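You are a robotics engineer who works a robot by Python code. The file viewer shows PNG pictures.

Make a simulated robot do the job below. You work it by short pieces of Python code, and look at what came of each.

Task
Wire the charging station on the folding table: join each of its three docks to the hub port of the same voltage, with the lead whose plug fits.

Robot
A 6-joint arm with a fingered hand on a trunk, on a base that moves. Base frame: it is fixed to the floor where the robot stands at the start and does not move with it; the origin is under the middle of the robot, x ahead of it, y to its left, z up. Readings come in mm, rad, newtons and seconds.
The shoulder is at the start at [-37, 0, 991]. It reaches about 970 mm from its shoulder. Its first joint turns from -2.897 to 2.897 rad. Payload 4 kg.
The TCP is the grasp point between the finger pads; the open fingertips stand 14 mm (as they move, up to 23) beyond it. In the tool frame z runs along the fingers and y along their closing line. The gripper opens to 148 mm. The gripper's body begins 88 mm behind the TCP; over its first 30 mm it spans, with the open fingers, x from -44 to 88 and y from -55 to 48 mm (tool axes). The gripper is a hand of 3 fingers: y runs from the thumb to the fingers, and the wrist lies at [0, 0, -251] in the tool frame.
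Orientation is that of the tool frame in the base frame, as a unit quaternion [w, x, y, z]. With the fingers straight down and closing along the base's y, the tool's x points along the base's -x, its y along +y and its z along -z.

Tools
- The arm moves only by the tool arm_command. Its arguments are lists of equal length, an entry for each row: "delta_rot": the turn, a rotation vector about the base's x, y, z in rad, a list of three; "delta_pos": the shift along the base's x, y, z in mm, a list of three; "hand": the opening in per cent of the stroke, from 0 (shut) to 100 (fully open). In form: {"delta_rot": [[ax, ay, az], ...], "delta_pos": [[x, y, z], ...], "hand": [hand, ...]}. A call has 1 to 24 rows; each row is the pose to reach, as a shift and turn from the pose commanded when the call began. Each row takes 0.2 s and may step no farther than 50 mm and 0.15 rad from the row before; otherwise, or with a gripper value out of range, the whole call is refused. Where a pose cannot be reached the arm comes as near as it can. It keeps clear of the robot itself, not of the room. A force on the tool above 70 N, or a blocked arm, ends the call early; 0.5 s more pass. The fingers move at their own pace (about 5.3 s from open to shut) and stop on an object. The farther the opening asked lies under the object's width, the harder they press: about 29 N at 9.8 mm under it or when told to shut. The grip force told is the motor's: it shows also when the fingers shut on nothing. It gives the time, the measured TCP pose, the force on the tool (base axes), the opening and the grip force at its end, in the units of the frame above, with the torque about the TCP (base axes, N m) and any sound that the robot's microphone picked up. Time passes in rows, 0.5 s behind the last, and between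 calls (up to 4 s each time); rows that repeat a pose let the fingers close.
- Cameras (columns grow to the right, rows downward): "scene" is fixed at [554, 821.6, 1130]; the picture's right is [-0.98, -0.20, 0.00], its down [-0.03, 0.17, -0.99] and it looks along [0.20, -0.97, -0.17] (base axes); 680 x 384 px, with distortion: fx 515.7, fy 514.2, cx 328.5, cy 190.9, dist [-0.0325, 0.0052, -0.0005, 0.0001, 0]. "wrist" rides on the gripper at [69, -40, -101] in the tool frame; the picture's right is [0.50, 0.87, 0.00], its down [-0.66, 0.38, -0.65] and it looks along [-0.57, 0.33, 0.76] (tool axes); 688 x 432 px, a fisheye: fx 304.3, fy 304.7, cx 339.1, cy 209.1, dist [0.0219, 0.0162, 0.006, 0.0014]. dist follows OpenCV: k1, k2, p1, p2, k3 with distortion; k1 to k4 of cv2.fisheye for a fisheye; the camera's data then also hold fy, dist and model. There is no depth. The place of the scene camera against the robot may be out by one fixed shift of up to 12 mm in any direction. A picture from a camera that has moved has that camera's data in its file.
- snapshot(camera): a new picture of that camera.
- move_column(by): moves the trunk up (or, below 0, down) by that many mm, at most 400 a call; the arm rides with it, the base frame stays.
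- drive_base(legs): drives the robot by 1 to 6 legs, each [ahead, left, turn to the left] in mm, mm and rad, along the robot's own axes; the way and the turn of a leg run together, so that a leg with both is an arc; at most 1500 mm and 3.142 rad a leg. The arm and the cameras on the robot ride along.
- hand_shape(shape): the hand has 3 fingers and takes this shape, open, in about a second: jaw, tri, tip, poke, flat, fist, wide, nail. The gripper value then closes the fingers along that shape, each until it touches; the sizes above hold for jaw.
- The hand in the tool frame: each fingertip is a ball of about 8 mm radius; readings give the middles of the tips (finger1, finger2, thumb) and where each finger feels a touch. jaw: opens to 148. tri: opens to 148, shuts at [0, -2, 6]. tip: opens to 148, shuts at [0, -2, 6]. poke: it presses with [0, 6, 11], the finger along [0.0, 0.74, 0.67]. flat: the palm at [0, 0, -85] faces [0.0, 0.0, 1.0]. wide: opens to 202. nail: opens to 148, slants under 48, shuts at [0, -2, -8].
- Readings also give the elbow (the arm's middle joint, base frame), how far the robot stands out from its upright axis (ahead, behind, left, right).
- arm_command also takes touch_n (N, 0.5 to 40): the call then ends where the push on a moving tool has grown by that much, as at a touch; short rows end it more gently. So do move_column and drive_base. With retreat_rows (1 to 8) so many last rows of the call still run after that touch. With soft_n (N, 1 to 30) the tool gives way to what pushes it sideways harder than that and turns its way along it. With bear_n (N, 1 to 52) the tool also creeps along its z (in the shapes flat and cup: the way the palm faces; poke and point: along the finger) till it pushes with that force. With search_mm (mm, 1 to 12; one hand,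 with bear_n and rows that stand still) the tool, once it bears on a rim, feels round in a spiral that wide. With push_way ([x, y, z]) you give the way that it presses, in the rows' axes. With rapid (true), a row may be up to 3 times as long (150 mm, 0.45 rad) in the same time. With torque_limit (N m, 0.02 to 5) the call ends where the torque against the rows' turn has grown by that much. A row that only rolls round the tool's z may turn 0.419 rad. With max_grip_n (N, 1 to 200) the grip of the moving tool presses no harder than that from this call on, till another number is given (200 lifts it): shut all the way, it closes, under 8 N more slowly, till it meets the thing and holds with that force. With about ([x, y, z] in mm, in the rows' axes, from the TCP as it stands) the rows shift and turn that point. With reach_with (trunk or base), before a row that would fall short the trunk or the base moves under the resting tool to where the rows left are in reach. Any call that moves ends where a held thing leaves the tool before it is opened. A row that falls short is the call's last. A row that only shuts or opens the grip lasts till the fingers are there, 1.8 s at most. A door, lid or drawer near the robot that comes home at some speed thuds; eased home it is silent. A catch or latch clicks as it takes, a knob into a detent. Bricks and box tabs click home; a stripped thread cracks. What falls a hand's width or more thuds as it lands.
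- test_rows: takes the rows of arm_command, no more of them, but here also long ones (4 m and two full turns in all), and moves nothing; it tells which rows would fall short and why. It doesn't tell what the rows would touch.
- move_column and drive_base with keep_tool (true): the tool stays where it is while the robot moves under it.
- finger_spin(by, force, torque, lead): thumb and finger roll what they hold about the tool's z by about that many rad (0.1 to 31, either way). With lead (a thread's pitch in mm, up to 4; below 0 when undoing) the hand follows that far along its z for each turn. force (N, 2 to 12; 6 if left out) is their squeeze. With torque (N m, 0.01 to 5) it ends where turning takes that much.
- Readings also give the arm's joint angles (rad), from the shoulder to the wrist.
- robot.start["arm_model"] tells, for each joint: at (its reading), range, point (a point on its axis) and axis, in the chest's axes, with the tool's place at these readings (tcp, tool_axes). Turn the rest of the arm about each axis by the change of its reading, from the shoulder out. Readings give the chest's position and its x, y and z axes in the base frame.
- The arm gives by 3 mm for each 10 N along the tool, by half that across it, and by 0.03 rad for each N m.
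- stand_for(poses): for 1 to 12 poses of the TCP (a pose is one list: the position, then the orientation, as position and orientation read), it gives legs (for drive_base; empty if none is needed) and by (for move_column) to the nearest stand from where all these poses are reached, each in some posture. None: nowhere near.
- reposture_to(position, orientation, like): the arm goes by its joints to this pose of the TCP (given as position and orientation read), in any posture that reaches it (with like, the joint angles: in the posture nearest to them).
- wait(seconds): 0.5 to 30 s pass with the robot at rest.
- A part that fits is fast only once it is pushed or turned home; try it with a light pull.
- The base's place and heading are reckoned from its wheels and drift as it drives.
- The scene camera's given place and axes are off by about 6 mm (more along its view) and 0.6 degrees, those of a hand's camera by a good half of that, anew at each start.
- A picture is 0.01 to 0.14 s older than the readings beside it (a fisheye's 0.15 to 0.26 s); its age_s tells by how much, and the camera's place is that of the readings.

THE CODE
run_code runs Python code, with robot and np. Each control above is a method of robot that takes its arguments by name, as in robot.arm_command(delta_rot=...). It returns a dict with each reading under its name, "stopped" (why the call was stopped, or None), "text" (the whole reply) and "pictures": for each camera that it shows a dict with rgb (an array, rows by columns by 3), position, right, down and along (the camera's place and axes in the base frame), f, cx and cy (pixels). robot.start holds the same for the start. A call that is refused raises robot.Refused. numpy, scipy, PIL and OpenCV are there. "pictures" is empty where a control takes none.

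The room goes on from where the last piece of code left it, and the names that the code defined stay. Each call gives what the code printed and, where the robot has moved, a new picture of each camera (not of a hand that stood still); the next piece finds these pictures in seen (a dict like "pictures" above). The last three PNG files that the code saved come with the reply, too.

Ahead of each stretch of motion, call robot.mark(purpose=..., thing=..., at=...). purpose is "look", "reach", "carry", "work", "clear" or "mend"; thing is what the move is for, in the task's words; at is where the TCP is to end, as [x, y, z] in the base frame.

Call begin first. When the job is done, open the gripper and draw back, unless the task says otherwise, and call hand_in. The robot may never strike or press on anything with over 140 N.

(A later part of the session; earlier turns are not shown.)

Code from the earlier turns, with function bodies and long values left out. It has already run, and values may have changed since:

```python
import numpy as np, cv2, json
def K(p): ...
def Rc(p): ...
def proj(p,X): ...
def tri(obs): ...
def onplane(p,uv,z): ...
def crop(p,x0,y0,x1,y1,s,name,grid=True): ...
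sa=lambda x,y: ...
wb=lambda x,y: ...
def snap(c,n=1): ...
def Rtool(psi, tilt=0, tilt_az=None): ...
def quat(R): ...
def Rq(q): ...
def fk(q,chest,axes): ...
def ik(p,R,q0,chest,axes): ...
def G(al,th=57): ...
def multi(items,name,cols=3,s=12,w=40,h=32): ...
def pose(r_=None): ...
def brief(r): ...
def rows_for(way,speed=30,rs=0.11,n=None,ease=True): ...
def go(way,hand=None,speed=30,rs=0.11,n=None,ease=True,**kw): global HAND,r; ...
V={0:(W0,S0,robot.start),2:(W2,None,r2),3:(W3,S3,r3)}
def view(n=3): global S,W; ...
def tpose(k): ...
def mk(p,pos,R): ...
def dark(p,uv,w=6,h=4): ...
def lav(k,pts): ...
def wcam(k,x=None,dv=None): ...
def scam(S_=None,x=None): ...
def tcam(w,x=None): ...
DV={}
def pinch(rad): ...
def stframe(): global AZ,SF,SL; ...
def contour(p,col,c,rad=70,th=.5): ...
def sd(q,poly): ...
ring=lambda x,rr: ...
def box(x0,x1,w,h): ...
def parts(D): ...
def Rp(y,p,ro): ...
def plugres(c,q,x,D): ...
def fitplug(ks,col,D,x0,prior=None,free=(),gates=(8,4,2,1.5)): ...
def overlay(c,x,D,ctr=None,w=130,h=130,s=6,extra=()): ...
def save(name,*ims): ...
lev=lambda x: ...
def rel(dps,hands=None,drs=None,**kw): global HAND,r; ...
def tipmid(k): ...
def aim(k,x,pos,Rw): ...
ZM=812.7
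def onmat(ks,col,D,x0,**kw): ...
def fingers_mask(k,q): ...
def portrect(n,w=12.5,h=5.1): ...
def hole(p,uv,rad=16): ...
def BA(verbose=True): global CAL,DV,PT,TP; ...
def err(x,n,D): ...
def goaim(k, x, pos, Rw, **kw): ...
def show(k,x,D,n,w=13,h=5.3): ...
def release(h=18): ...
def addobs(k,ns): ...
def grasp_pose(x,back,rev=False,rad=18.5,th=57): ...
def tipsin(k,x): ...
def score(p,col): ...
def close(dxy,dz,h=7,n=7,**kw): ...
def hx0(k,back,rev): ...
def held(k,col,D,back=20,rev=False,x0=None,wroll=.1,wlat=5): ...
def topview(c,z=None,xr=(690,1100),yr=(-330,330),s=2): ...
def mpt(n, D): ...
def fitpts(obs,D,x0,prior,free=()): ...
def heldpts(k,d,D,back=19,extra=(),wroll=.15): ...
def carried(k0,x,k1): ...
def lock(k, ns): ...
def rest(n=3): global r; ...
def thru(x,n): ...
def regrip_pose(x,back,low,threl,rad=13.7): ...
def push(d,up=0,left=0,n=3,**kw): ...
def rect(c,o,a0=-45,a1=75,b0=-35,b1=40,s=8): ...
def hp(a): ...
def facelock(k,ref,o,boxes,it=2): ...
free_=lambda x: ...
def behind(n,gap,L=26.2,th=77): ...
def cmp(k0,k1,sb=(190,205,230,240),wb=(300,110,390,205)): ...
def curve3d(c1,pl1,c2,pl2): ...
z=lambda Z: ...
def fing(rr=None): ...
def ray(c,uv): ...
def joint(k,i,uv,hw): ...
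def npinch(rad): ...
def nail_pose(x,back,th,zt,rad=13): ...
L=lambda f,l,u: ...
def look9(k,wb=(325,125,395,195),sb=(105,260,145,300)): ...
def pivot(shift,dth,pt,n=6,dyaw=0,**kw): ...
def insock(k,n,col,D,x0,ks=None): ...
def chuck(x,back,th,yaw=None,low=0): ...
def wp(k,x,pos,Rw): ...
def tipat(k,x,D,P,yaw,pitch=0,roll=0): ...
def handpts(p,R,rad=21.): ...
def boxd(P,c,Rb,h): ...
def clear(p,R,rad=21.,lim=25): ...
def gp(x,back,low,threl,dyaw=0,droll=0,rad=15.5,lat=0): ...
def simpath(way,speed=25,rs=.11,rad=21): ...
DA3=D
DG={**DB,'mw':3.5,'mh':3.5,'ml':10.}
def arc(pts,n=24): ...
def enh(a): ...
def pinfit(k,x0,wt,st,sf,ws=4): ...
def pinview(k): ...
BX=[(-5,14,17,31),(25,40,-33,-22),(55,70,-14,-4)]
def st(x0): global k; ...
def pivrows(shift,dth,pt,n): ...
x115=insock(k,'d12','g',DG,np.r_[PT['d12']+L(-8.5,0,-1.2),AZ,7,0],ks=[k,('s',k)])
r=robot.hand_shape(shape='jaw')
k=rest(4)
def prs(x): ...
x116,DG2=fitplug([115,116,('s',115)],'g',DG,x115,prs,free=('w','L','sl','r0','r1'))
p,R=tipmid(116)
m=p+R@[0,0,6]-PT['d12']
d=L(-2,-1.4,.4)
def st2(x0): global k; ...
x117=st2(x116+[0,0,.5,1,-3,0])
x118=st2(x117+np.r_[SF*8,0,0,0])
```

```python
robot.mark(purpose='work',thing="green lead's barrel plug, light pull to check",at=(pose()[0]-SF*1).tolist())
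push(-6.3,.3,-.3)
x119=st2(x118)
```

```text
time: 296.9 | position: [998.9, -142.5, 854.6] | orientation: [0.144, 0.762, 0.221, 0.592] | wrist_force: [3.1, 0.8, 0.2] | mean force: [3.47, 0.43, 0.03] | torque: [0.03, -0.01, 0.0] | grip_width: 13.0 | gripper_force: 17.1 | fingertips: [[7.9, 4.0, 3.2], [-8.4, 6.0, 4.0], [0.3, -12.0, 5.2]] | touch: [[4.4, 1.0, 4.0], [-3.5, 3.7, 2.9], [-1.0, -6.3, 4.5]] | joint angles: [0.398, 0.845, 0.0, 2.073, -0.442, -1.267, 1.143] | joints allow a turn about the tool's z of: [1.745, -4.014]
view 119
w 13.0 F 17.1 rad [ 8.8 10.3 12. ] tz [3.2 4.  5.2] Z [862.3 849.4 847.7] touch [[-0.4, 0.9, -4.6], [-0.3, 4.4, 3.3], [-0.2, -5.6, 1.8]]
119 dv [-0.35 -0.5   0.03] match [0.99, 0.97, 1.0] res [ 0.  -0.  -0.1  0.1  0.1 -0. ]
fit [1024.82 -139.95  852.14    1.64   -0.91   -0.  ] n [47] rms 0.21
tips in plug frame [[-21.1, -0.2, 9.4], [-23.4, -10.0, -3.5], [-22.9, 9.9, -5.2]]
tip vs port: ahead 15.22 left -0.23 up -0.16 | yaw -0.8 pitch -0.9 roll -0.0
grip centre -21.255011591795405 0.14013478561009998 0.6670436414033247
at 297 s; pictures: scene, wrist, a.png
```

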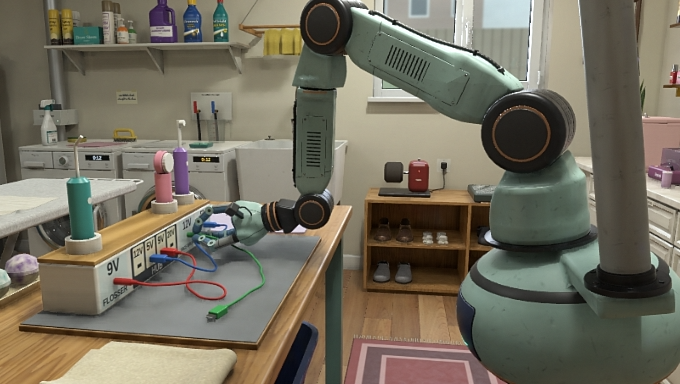

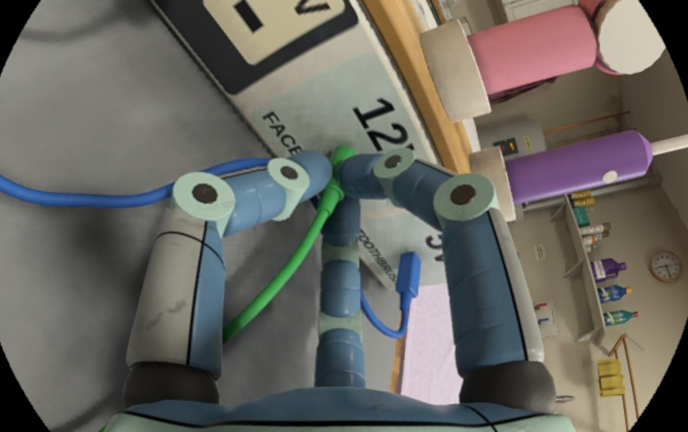

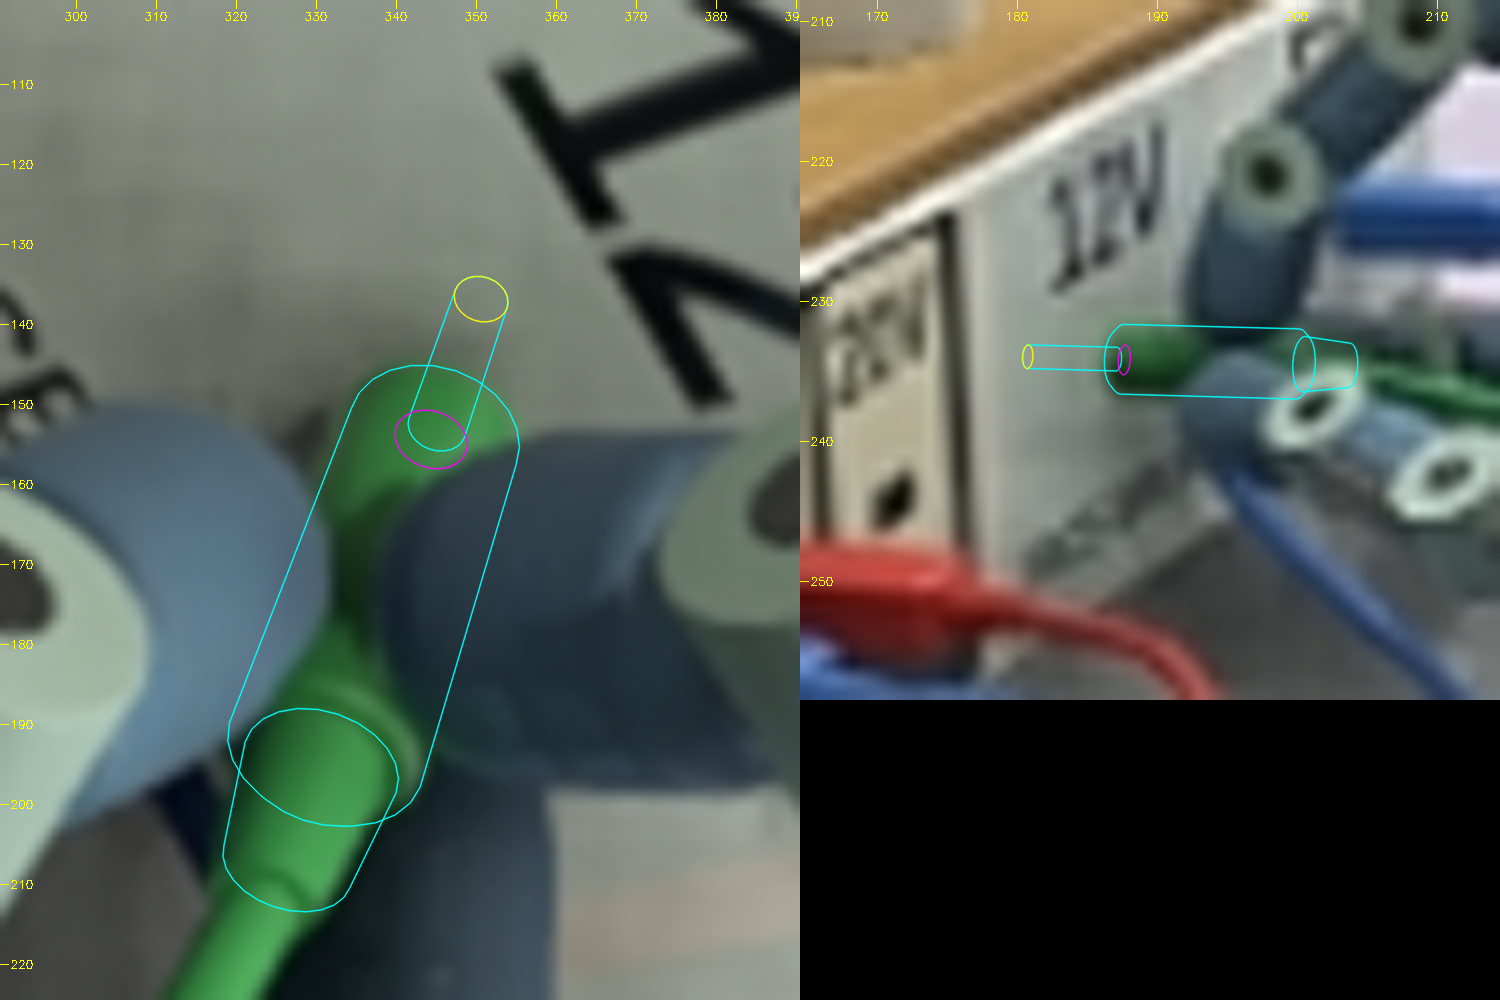

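```python
save('a.png',crop(V[119][1],190,290,250,335,15,'/tmp/t.jpg'),crop(V[102][1],190,290,250,335,15,'/tmp/t.jpg'))
save('b.png',topview(scam(V[119][1]),ZM+4))
```

```text
at 297 s; pictures: a.png, b.png
```

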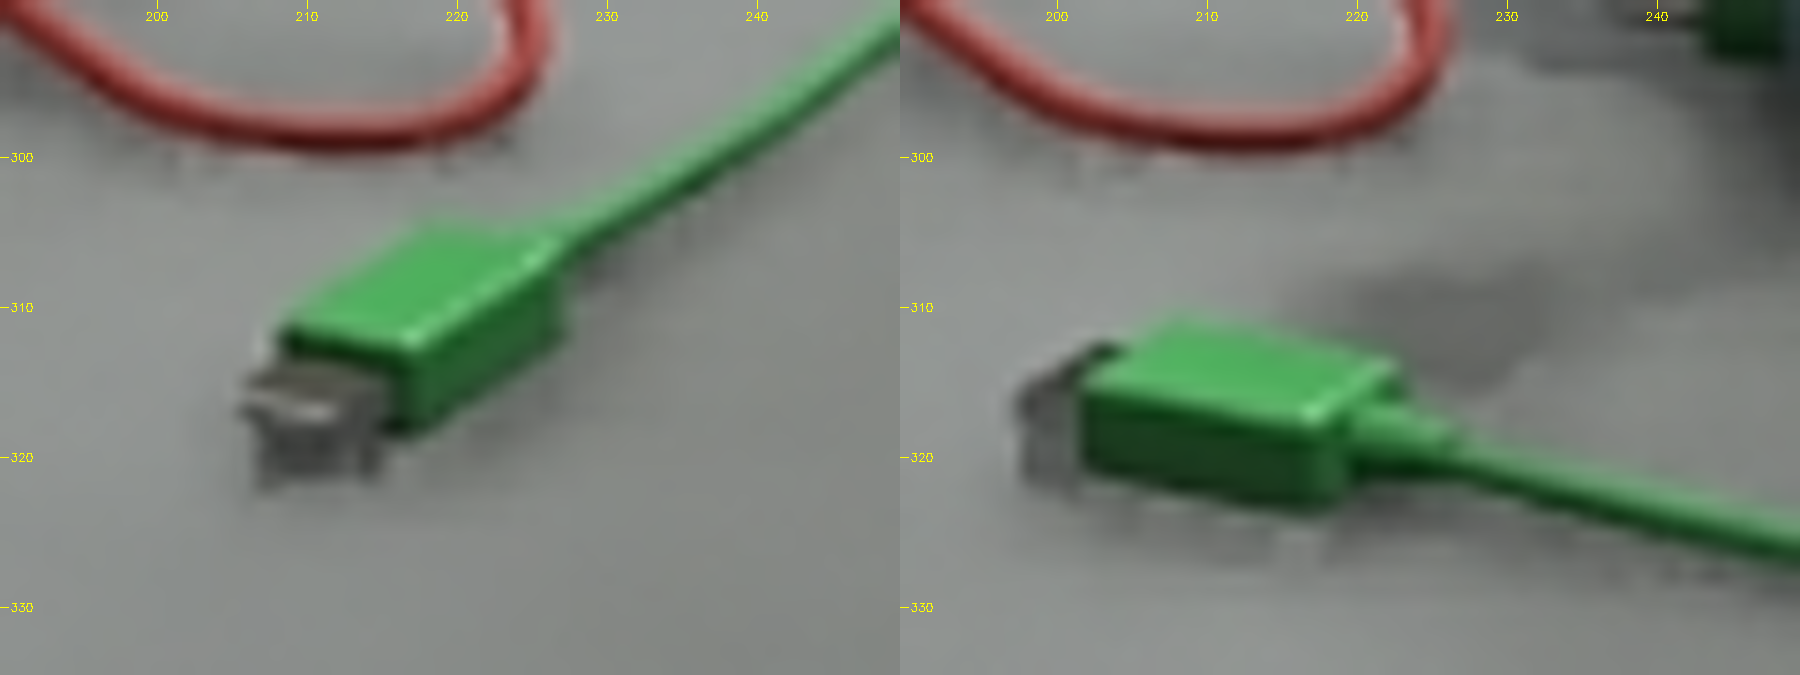

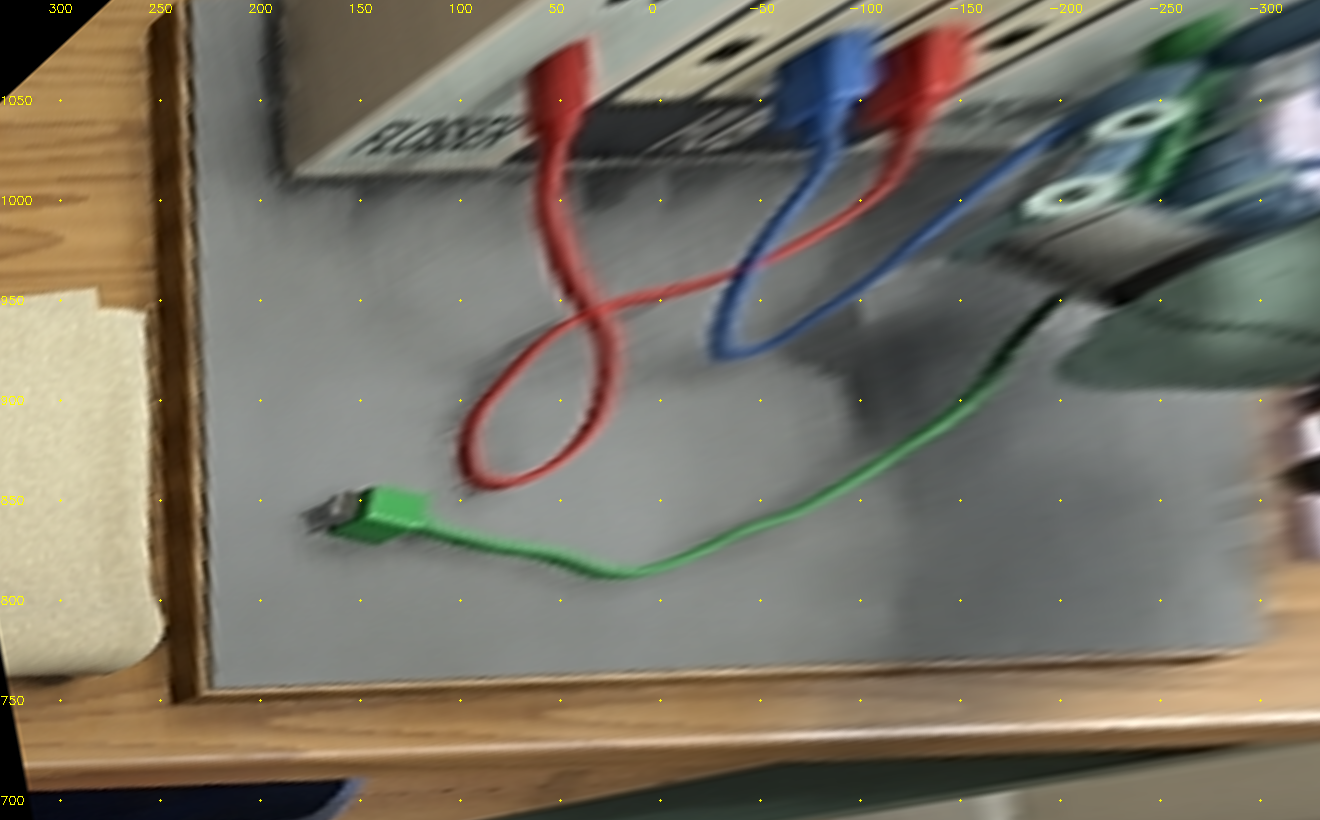

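```python
cs=scam(V[119][1])
xa,_=fitpts([(cs,{'FRT':(208.3,311.3),'FLT':(217.2,312.2),'FLB':(217.3,318.8),'RLT':(226.7,305.6),'RRT':(218,304.6),'RLB':(227.2,312)})],DA3,np.array([843,158,818,85,0,0.]),lambda x:[x[4]*2,x[5]*5,(x[2]-5.1-ZM)*10])
xa2=onmat([('s',119)],'g',DA3,xa)
pg,Rg=grasp_pose(xa,21);print(pg)
p0,R0=pose()
al=xa[3]
way=[(p0+L(-4,0,4),R0),(p0+L(-14,0,16),G(AZ,73))]+arc([[*(p0+L(-14,0,16)),AZ,73],[950,-122,905,14,66],[875,0,915,55,58],[*(pg+[0,-28,42]),al,57]],16)
simpath(way,20)
```

```text
fit [843.74 157.5  817.8   80.47   0.08   0.01] res [-0.1 -0.2 -0.   0.4  0.2 -0.   0.1  0.2  0.  -0.2 -0.1 -0.2  0.1  0.  -0. ]
fit [842.24 157.14 817.8   84.15   0.2    0.01] n [36] rms 0.56
[840.26 136.8  831.73]
[ 991. -143.  863.] [ 0.41  0.81  0.    2.11 -0.45 -1.25  1.14] 0.0 {'f1-station': 11.8}
[ 982. -142.  874.] [ 0.42  0.76  0.    2.14 -0.49 -1.21  1.15] 0.0 {}
[ 973. -138.  885.] [ 0.45  0.7   0.    2.17 -0.57 -1.16  1.18] 0.0 {}
[ 962. -132.  895.] [ 0.48  0.65  0.    2.2  -0.68 -1.11  1.21] 0.0 {}
[ 951. -122.  904.] [ 0.5   0.6   0.    2.21 -0.8  -1.07  1.25] 0.0 {}
[ 939. -110.  911.] [ 0.52  0.57  0.    2.22 -0.93 -1.05  1.29] 0.0 {}
[928. -95. 915.] [ 0.53  0.54  0.    2.22 -1.06 -1.03  1.33] 0.0 {}
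[917. -79. 918.] [ 0.54  0.52  0.    2.21 -1.18 -1.03  1.36] 0.0 {}
[907. -62. 919.] [ 0.53  0.51  0.    2.2  -1.3  -1.04  1.39] 0.0 {}
[897. -44. 920.] [ 0.52  0.51  0.    2.19 -1.4  -1.04  1.41] 0.0 {}
[888. -26. 919.] [ 0.51  0.5   0.    2.18 -1.49 -1.05  1.42] 0.0 {}
[879.  -9. 916.] [ 0.49  0.51  0.    2.17 -1.56 -1.06  1.43] 0.0 {}
[871.   9. 913.] [ 0.46  0.51  0.    2.16 -1.62 -1.07  1.43] 0.0 {}
[864.  26. 908.] [ 0.43  0.52  0.    2.14 -1.67 -1.07  1.43] 0.0 {}
[859.  43. 903.] [ 0.4   0.54  0.    2.13 -1.71 -1.08  1.42] 0.0 {}
[854.  58. 897.] [ 0.37  0.55  0.    2.12 -1.74 -1.08  1.41] 0.0 {}
[849.  73. 891.] [ 0.34  0.57  0.    2.1  -1.76 -1.08  1.4 ] 0.0 {}
[846.  86. 885.] [ 0.31  0.59  0.    2.09 -1.78 -1.08  1.4 ] 0.0 {}
[843.  98. 879.] [ 0.28  0.6   0.    2.08 -1.79 -1.08  1.39] 0.0 {}
[840. 109. 874.] [ 0.26  0.62  0.    2.07 -1.81 -1.08  1.38] 0.0 {}
at 297 s; pictures: none, as the robot has not moved
```

```python
robot.mark(purpose='clear',thing="green lead's barrel plug, seated",at=(pose()[0]+L(-16,0,20)).tolist())
rel([L(1,0,0),L(1,0,.2),L(-1,0,2),L(-7,0,9),L(-16,0,20)],[19]*5)
p0,R0=pose();al=82
robot.mark(purpose='reach',thing="green lead's USB-A plug",at=pg.tolist())
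way=arc([[*p0,AZ,75],[950,-122,905,14,67],[875,0,912,55,58],[*(pg+[-3,-20,30]),al,57]],16)
go(way,19,speed=24)
k=rest(4)
save('a.png',crop(V[k][0],240,70,400,230,6,'/tmp/t.jpg'),crop(V[k][1],180,260,270,335,10,'/tmp/t.jpg'))
```

```text
time: 298.5 | position: [980.6, -141.5, 873.3] | orientation: [0.144, 0.762, 0.219, 0.591] | wrist_force: [0.5, 0.1, -0.8] | torque: [0.0, 0.03, -0.02] | grip_width: 26.4 | gripper_force: 0.1 | fingertips: [[18.0, 11.1, 6.8], [-19.4, 10.8, 6.5], [0.3, -22.3, 5.5]] | joint angles: [0.415, 0.782, 0.0, 2.149, -0.457, -1.279, 1.141] | joints allow a turn about the tool's z of: [1.745, -4.014]
time: 302.3 | position: [838.5, 116.0, 860.4] | orientation: [-0.207, 0.49, 0.73, 0.43] | wrist_force: [-0.7, -0.6, 0.3] | torque: [0.01, -0.01, 0.02] | grip_width: 26.7 | gripper_force: 0.1 | fingertips: [[18.0, 11.1, 6.8], [-19.4, 10.8, 6.5], [0.3, -22.3, 5.5]] | joint angles: [0.236, 0.653, 0.0, 2.047, -1.803, -1.075, 1.36] | joints allow a turn about the tool's z of: [1.571, -4.363]
time: 302.8 | position: [838.4, 116.0, 860.3] | orientation: [-0.207, 0.49, 0.73, 0.429] | wrist_force: [-0.8, -0.3, 0.3] | mean force: [-0.13, 0.04, 0.41] | torque: [-0.02, 0.01, -0.01] | grip_width: 26.7 | gripper_force: 0.0 | fingertips: [[18.0, 11.1, 6.8], [-19.4, 10.8, 6.5], [0.3, -22.3, 5.5]] | joint angles: [0.236, 0.653, 0.0, 2.047, -1.801, -1.073, 1.36]
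view 120
at 303 s; pictures: scene, wrist, a.png
```

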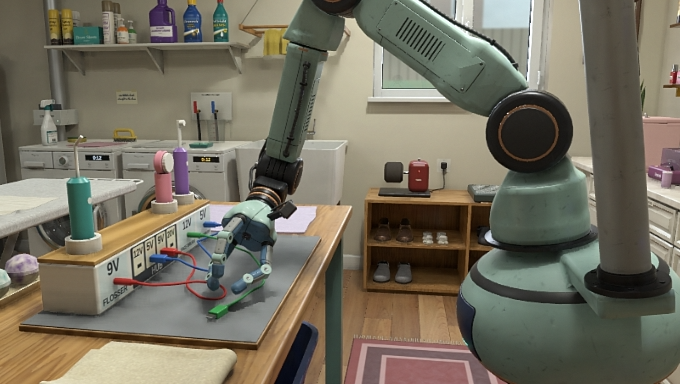

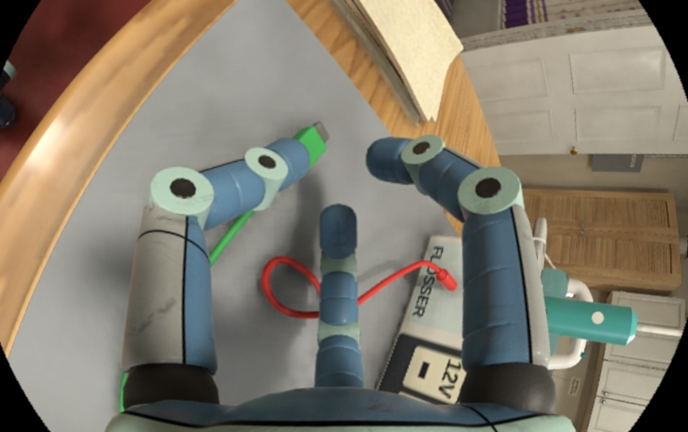

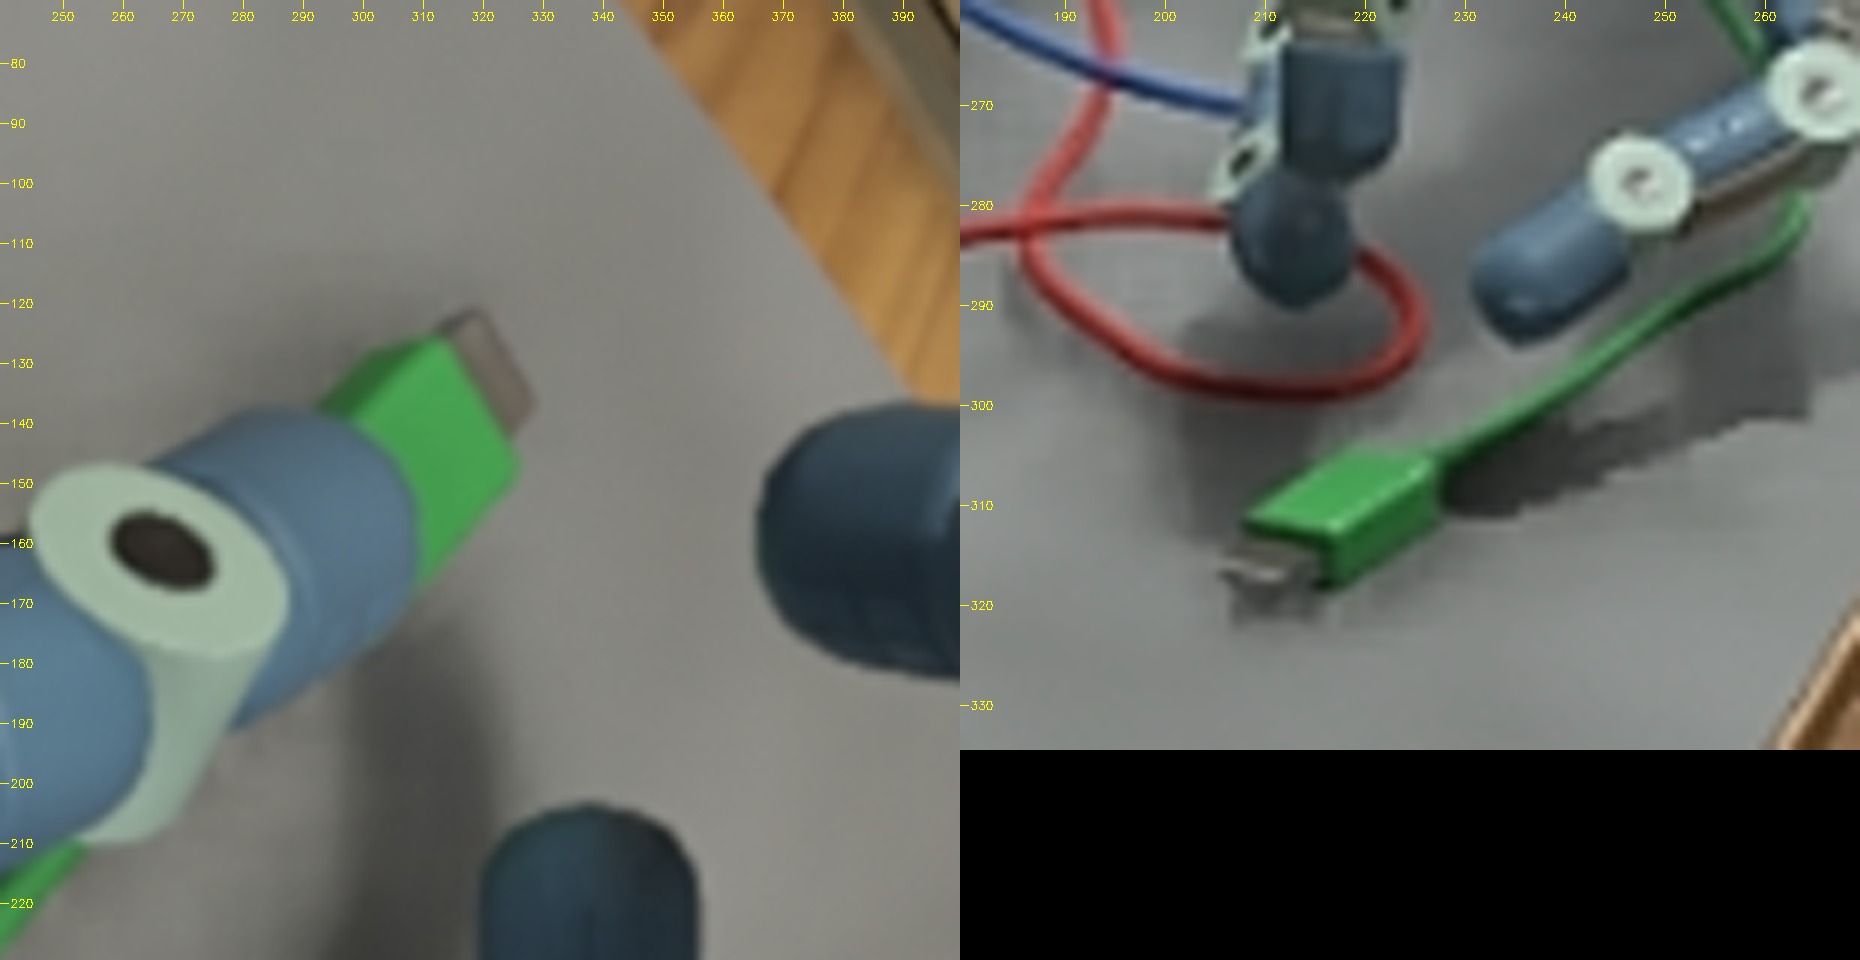

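```python
wp_={'FLT':(312.7,125.8),'FRT':(326.2,147),'FLB':(303.3,128),'MLT':(319.5,121.5),'MRT':(328.8,136.3)}
sp_={'FRT':(208.3,311.3),'FLT':(217.2,312.2),'FLB':(217.3,318.8),'RLT':(226.7,305.6),'RRT':(218,304.6),'RLB':(227.2,312)}
xw,_=fitpts([(wcam(k),wp_)],DA3,xa,lambda x:[x[4]*2,x[5]*5,(x[2]-5.1-ZM)*10])
xb,_=fitpts([(wcam(k),wp_),(cs,sp_)],DA3,xa,lambda x:[x[4]*2,x[5]*5,(x[2]-5.1-ZM)*.1])
xc=onmat([k],'g',DA3,xw)
tipsin(k,xc)
save('a.png',overlay(wcam(k),xc,DA3,w=100,h=110,s=8),topview(wcam(k),ZM+3,(760,1000),(0,240),3))
pg,Rg=grasp_pose(xc,21);print(pg,handpts(pg,Rg)['f2'][::4].round())
```

```text
fit [842.92 156.48 817.79  77.22  -0.12  -0.01] res [ 0.3 -0.  -0.1  0.6 -1.4  0.3  0.8 -0.8  0.5 -0.1 -0.1 -0.  -0.1]
fit [843.59 157.05 817.13  79.56  -0.24   0.04] res [ 0.5  0.5  0.5  0.4 -1.2  0.8  0.6 -0.8  0.7 -0.6  0.1  0.1  0.2  0.8  0.4  0.3  0.5  0.5  0.5  0.   0.3  0.  -0.2  0.1 -0. ]
fit [843.22 156.79 817.8   78.01  -0.04   0.  ] n [60] rms 0.24
tips in plug frame [[-23.1, -3.6, 56.8], [-39.8, -23.5, 29.8], [-43.0, 14.9, 30.5]]
[838.86 136.26 831.73] [[857. 132. 820.   8.]
 [862. 121. 821.   8.]
 [867. 111. 821.   8.]
 [869.  99. 825.   9.]
 [872.  84. 831.  10.]
 [867.  73. 841.  10.]
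 [855.  57. 857.  12.]]
at 303 s; pictures: a.png
```

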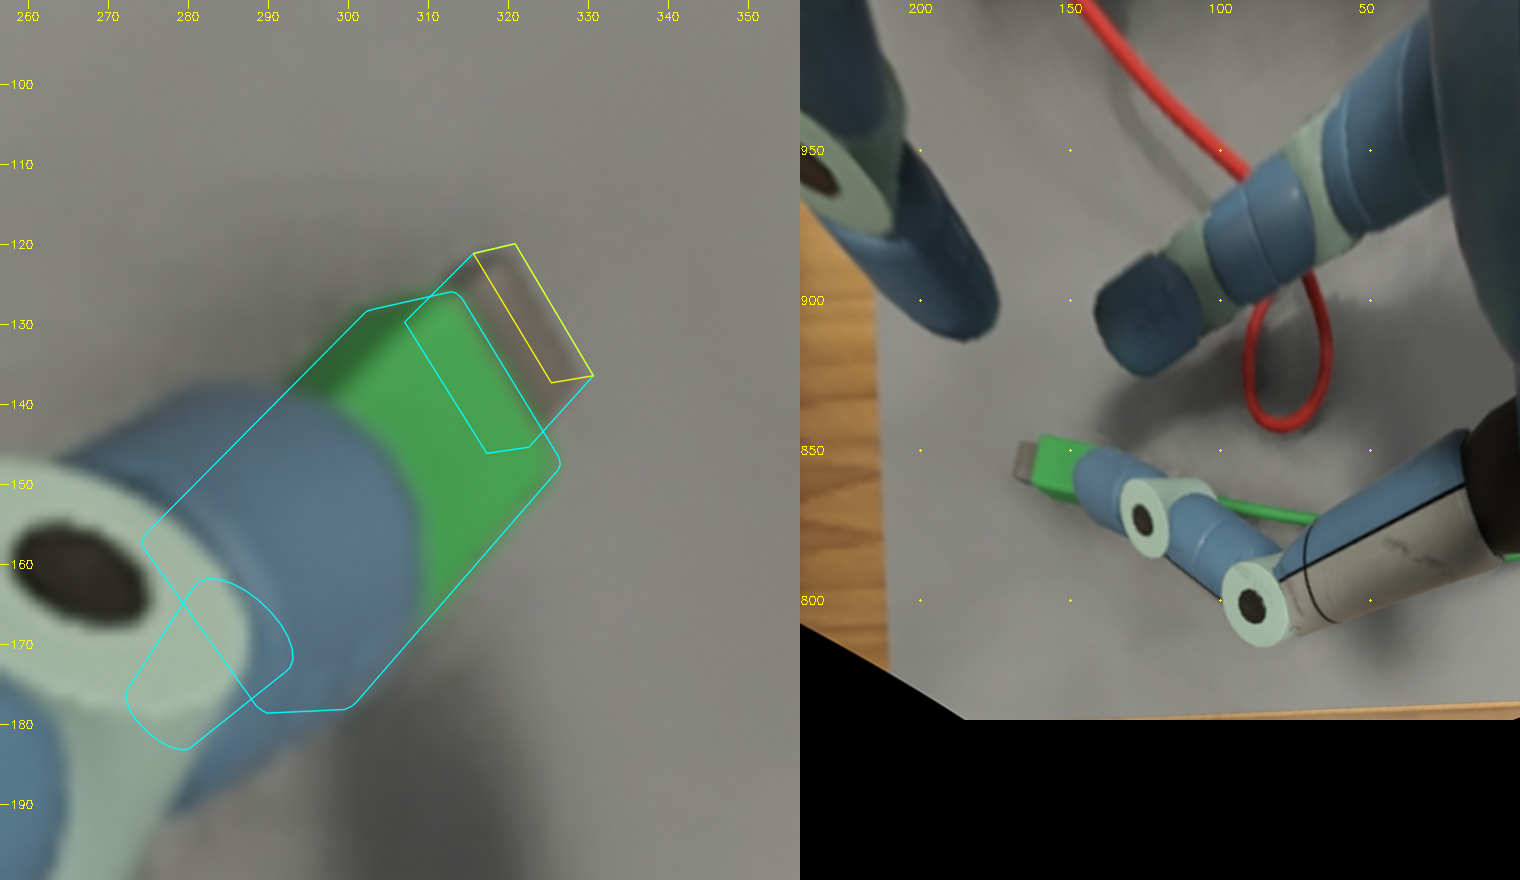

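```python
for th in (54,55,57):
    print(th,clear(*gp(np.r_[PT['h12'],AZ,0,0],20,2,th),19))
pg,Rg=grasp_pose(xc,21.5,th=55);print(pg)
pt=pg+[0,0,1.5]
go([(pt+[-1,-4,11],G(79,55)),(pt,Rg)],19,speed=8)
k=rest(4);fing()
xd=onmat([k],'g',DA3,xc);tipsin(k,xd)
save('a.png',overlay(wcam(k),xd,DA3,w=110,h=120,s=8),crop(V[k][1],180,270,270,335,10,'/tmp/t.jpg'))
```

```text
54 {'f1-station': np.float64(-5.2), 'f2-station': np.float64(11.6), 'th-station': np.float64(11.6)}
55 {'f1-station': np.float64(-4.8), 'f2-station': np.float64(11.5), 'th-station': np.float64(11.5)}
57 {'f1-station': np.float64(-4.0), 'f2-station': np.float64(11.5), 'th-station': np.float64(11.5)}
[838.84 136.14 831.72]
time: 304.0 | position: [837.3, 137.2, 834.4] | orientation: [-0.189, 0.521, 0.716, 0.423] | wrist_force: [-0.3, 0.4, -0.7] | torque: [0.05, 0.0, -0.02] | grip_width: 26.7 | gripper_force: 0.1 | fingertips: [[18.0, 11.1, 6.8], [-19.4, 10.8, 6.5], [0.3, -22.3, 5.5]] | joint angles: [0.18, 0.684, 0.0, 2.096, -1.653, -0.997, 1.292] | joints allow a turn about the tool's z of: [1.571, -4.189]
time: 304.5 | position: [837.3, 136.9, 834.8] | orientation: [-0.188, 0.522, 0.716, 0.424] | wrist_force: [-0.1, -0.7, -0.2] | mean force: [0.14, -0.26, 0.3] | torque: [-0.02, 0.04, 0.0] | grip_width: 26.7 | gripper_force: 0.2 | fingertips: [[18.0, 11.1, 6.8], [-19.4, 10.8, 6.5], [0.3, -22.3, 5.5]] | joint angles: [0.182, 0.682, 0.0, 2.098, -1.653, -0.997, 1.292]
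view 121
w 26.7 F 0.2 rad [21.1 22.2 22.3] tz [6.8 6.5 5.5] Z [848.3 821.7 822.7] touch None
fit [843.04 157.84 817.82  77.61  -0.49   0.02] n [121] rms 0.64
tips in plug frame [[-4.0, 0.5, 30.9], [-22.5, -18.0, 4.2], [-23.2, 20.5, 5.2]]
at 305 s; pictures: scene, wrist, a.png
```

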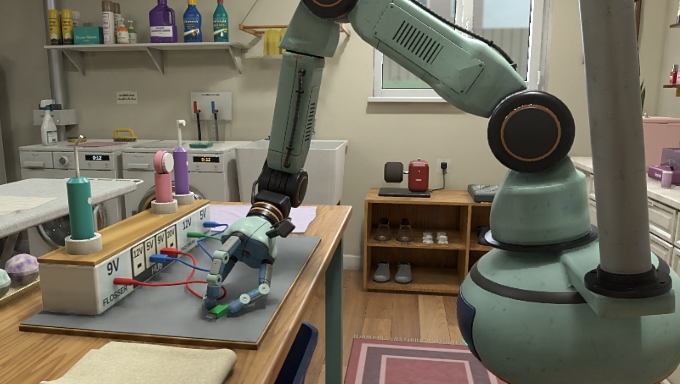

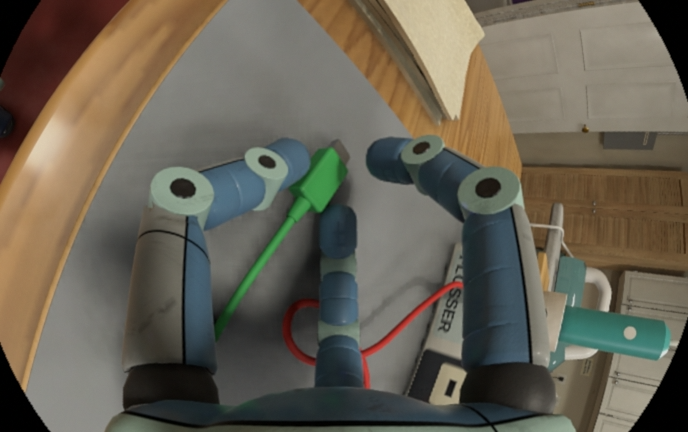

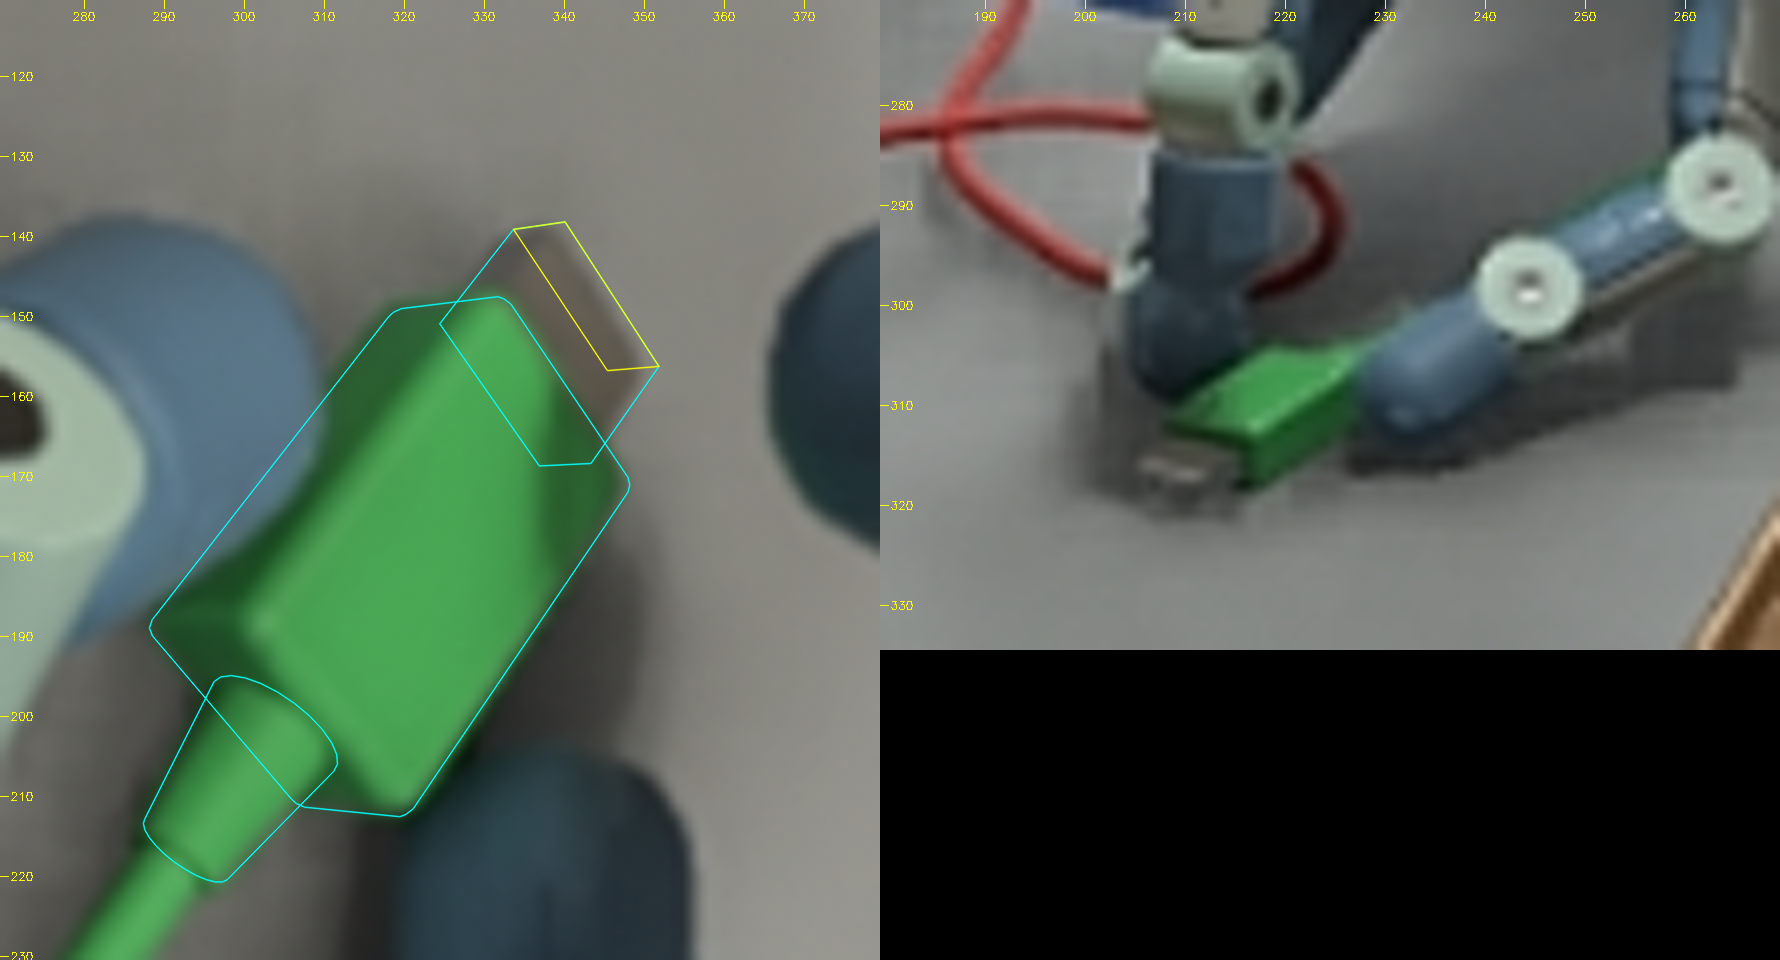

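```python
d=Rp(78,0,0)@[.3,-1.1,0]
close(d[:2],-4.1,h=0,n=7,max_grip_n=7)
k=view(4);fing()
save('a.png',crop(V[k][0],270,120,400,240,7,'/tmp/t.jpg'),crop(V[k][1],180,270,270,335,10,'/tmp/t.jpg'))
```

```text
time: 306.8 | position: [838.2, 134.7, 830.9] | orientation: [-0.189, 0.521, 0.716, 0.424] | wrist_force: [0.2, 0.0, -0.1] | mean force: [0.04, 0.11, 0.52] | torque: [-0.03, 0.01, 0.0] | grip_width: 13.1 | gripper_force: 3.2 | fingertips: [[2.1, 0.9, 3.1], [-13.7, 10.3, 6.2], [0.1, -15.9, 6.3]] | touch: [-, [-11.0, 4.3, 6.1], [-2.9, -10.8, 5.8]] | joint angles: [0.182, 0.695, 0.0, 2.089, -1.651, -0.997, 1.285] | joints allow a turn about the tool's z of: [1.571, -4.189]
view 122
w 13.1 F 3.2 rad [ 2.3 17.  15.9] tz [3.1 6.2 6.3] Z [831.  821.8 820.9] touch [None, [-0.5, 6.5, -0.5], [-0.4, -5.9, 0.2]]
at 307 s; pictures: scene, wrist, a.png
```

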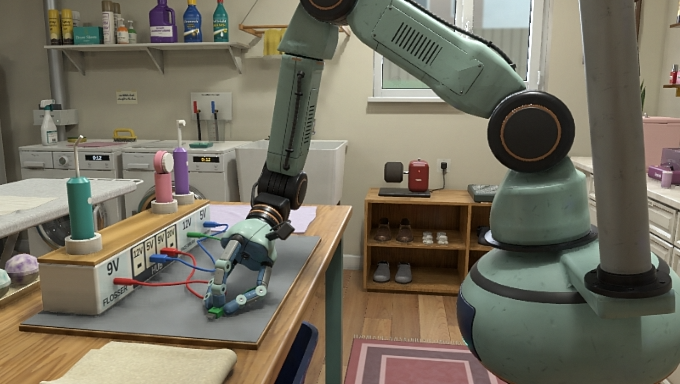

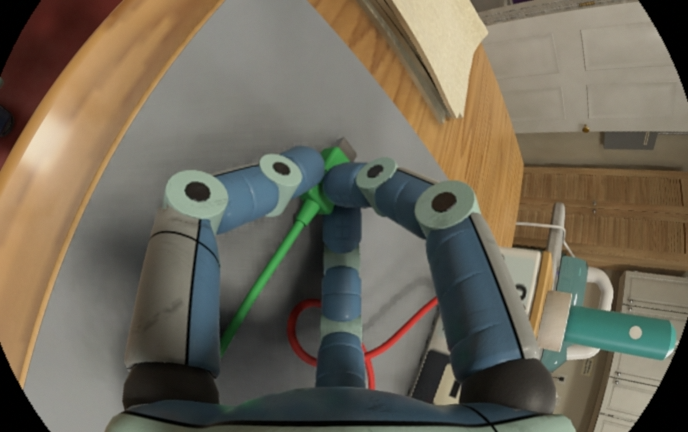

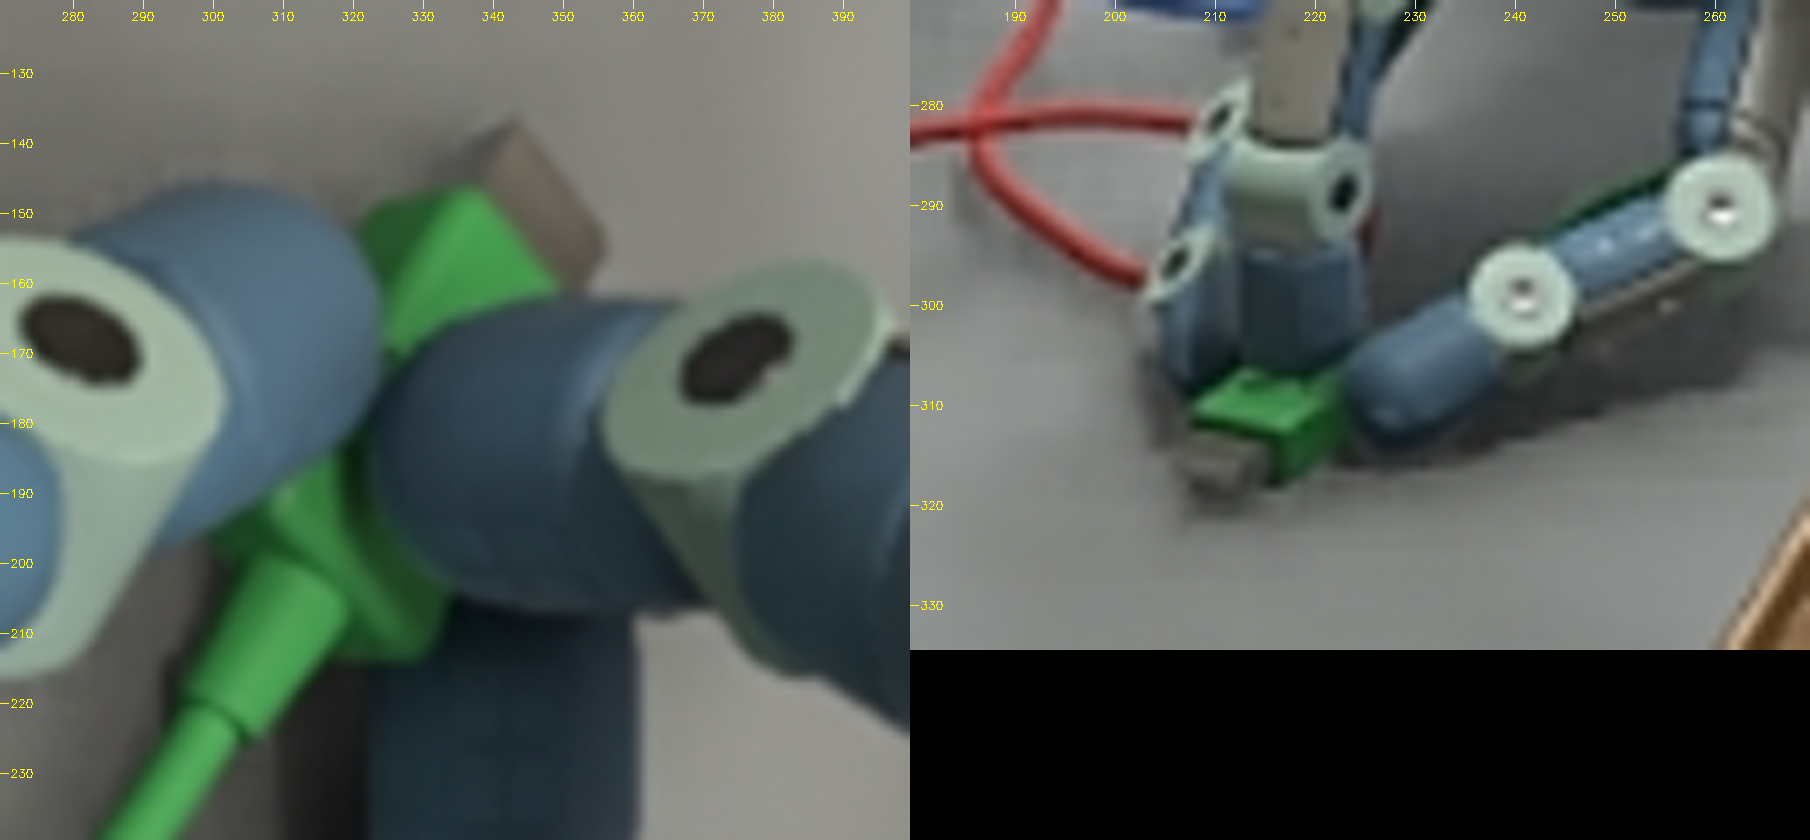

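```python
robot.mark(purpose='carry',thing="green lead's USB-A plug, to the hub's 12V port",at=(PT['h12']+L(-35,0,12)).tolist())
rel([[0,0,0],[0,0,1.5],[0,0,5],[0,-1,11],[1,-3,19],[2,-6,28]]);fing()
k=rest(4);fing()
save('a.png',crop(V[k][0],270,120,400,240,7,'/tmp/t.jpg'),crop(V[k][1],180,260,270,325,10,'/tmp/t.jpg'))
```

```text
time: 308.5 | position: [839.8, 129.7, 861.2] | orientation: [-0.188, 0.522, 0.716, 0.424] | wrist_force: [-0.1, 0.4, 0.0] | torque: [-0.02, 0.03, 0.01] | grip_width: 12.3 | gripper_force: 3.4 | fingertips: [[2.2, 1.6, 3.1], [-15.6, 10.5, 6.0], [0.1, -15.9, 6.3]] | touch: [-, [-12.1, 3.5, 6.2], [-3.1, -9.7, 5.8]] | joint angles: [0.197, 0.623, 0.0, 2.101, -1.703, -1.009, 1.356] | joints allow a turn about the tool's z of: [1.571, -4.363]
w 12.3 F 3.4 rad [ 2.7 18.8 15.9] tz [3.1 6.  6.3] Z [861.7 851.  851.1] touch [None, [-0.1, 7.8, -0.5], [-0.2, -7.0, 0.6]]
time: 309.0 | position: [839.9, 129.6, 861.2] | orientation: [-0.189, 0.521, 0.716, 0.424] | wrist_force: [-0.6, 0.5, -0.2] | mean force: [0.11, 0.01, 0.38] | torque: [0.01, 0.02, 0.01] | grip_width: 12.3 | gripper_force: 3.4 | fingertips: [[2.2, 1.6, 3.1], [-15.6, 10.5, 6.0], [0.1, -15.9, 6.3]] | touch: [-, [-12.2, 3.8, 6.1], [-2.3, -9.9, 5.9]] | joint angles: [0.197, 0.623, 0.0, 2.101, -1.703, -1.009, 1.356]
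view 123
w 12.3 F 3.4 rad [ 2.7 18.8 15.9] tz [3.1 6.  6.3] Z [861.7 851.  851.2] touch [None, [-0.1, 7.5, -0.4], [0.2, -6.4, 1.0]]
at 309 s; pictures: scene, wrist, a.png
```

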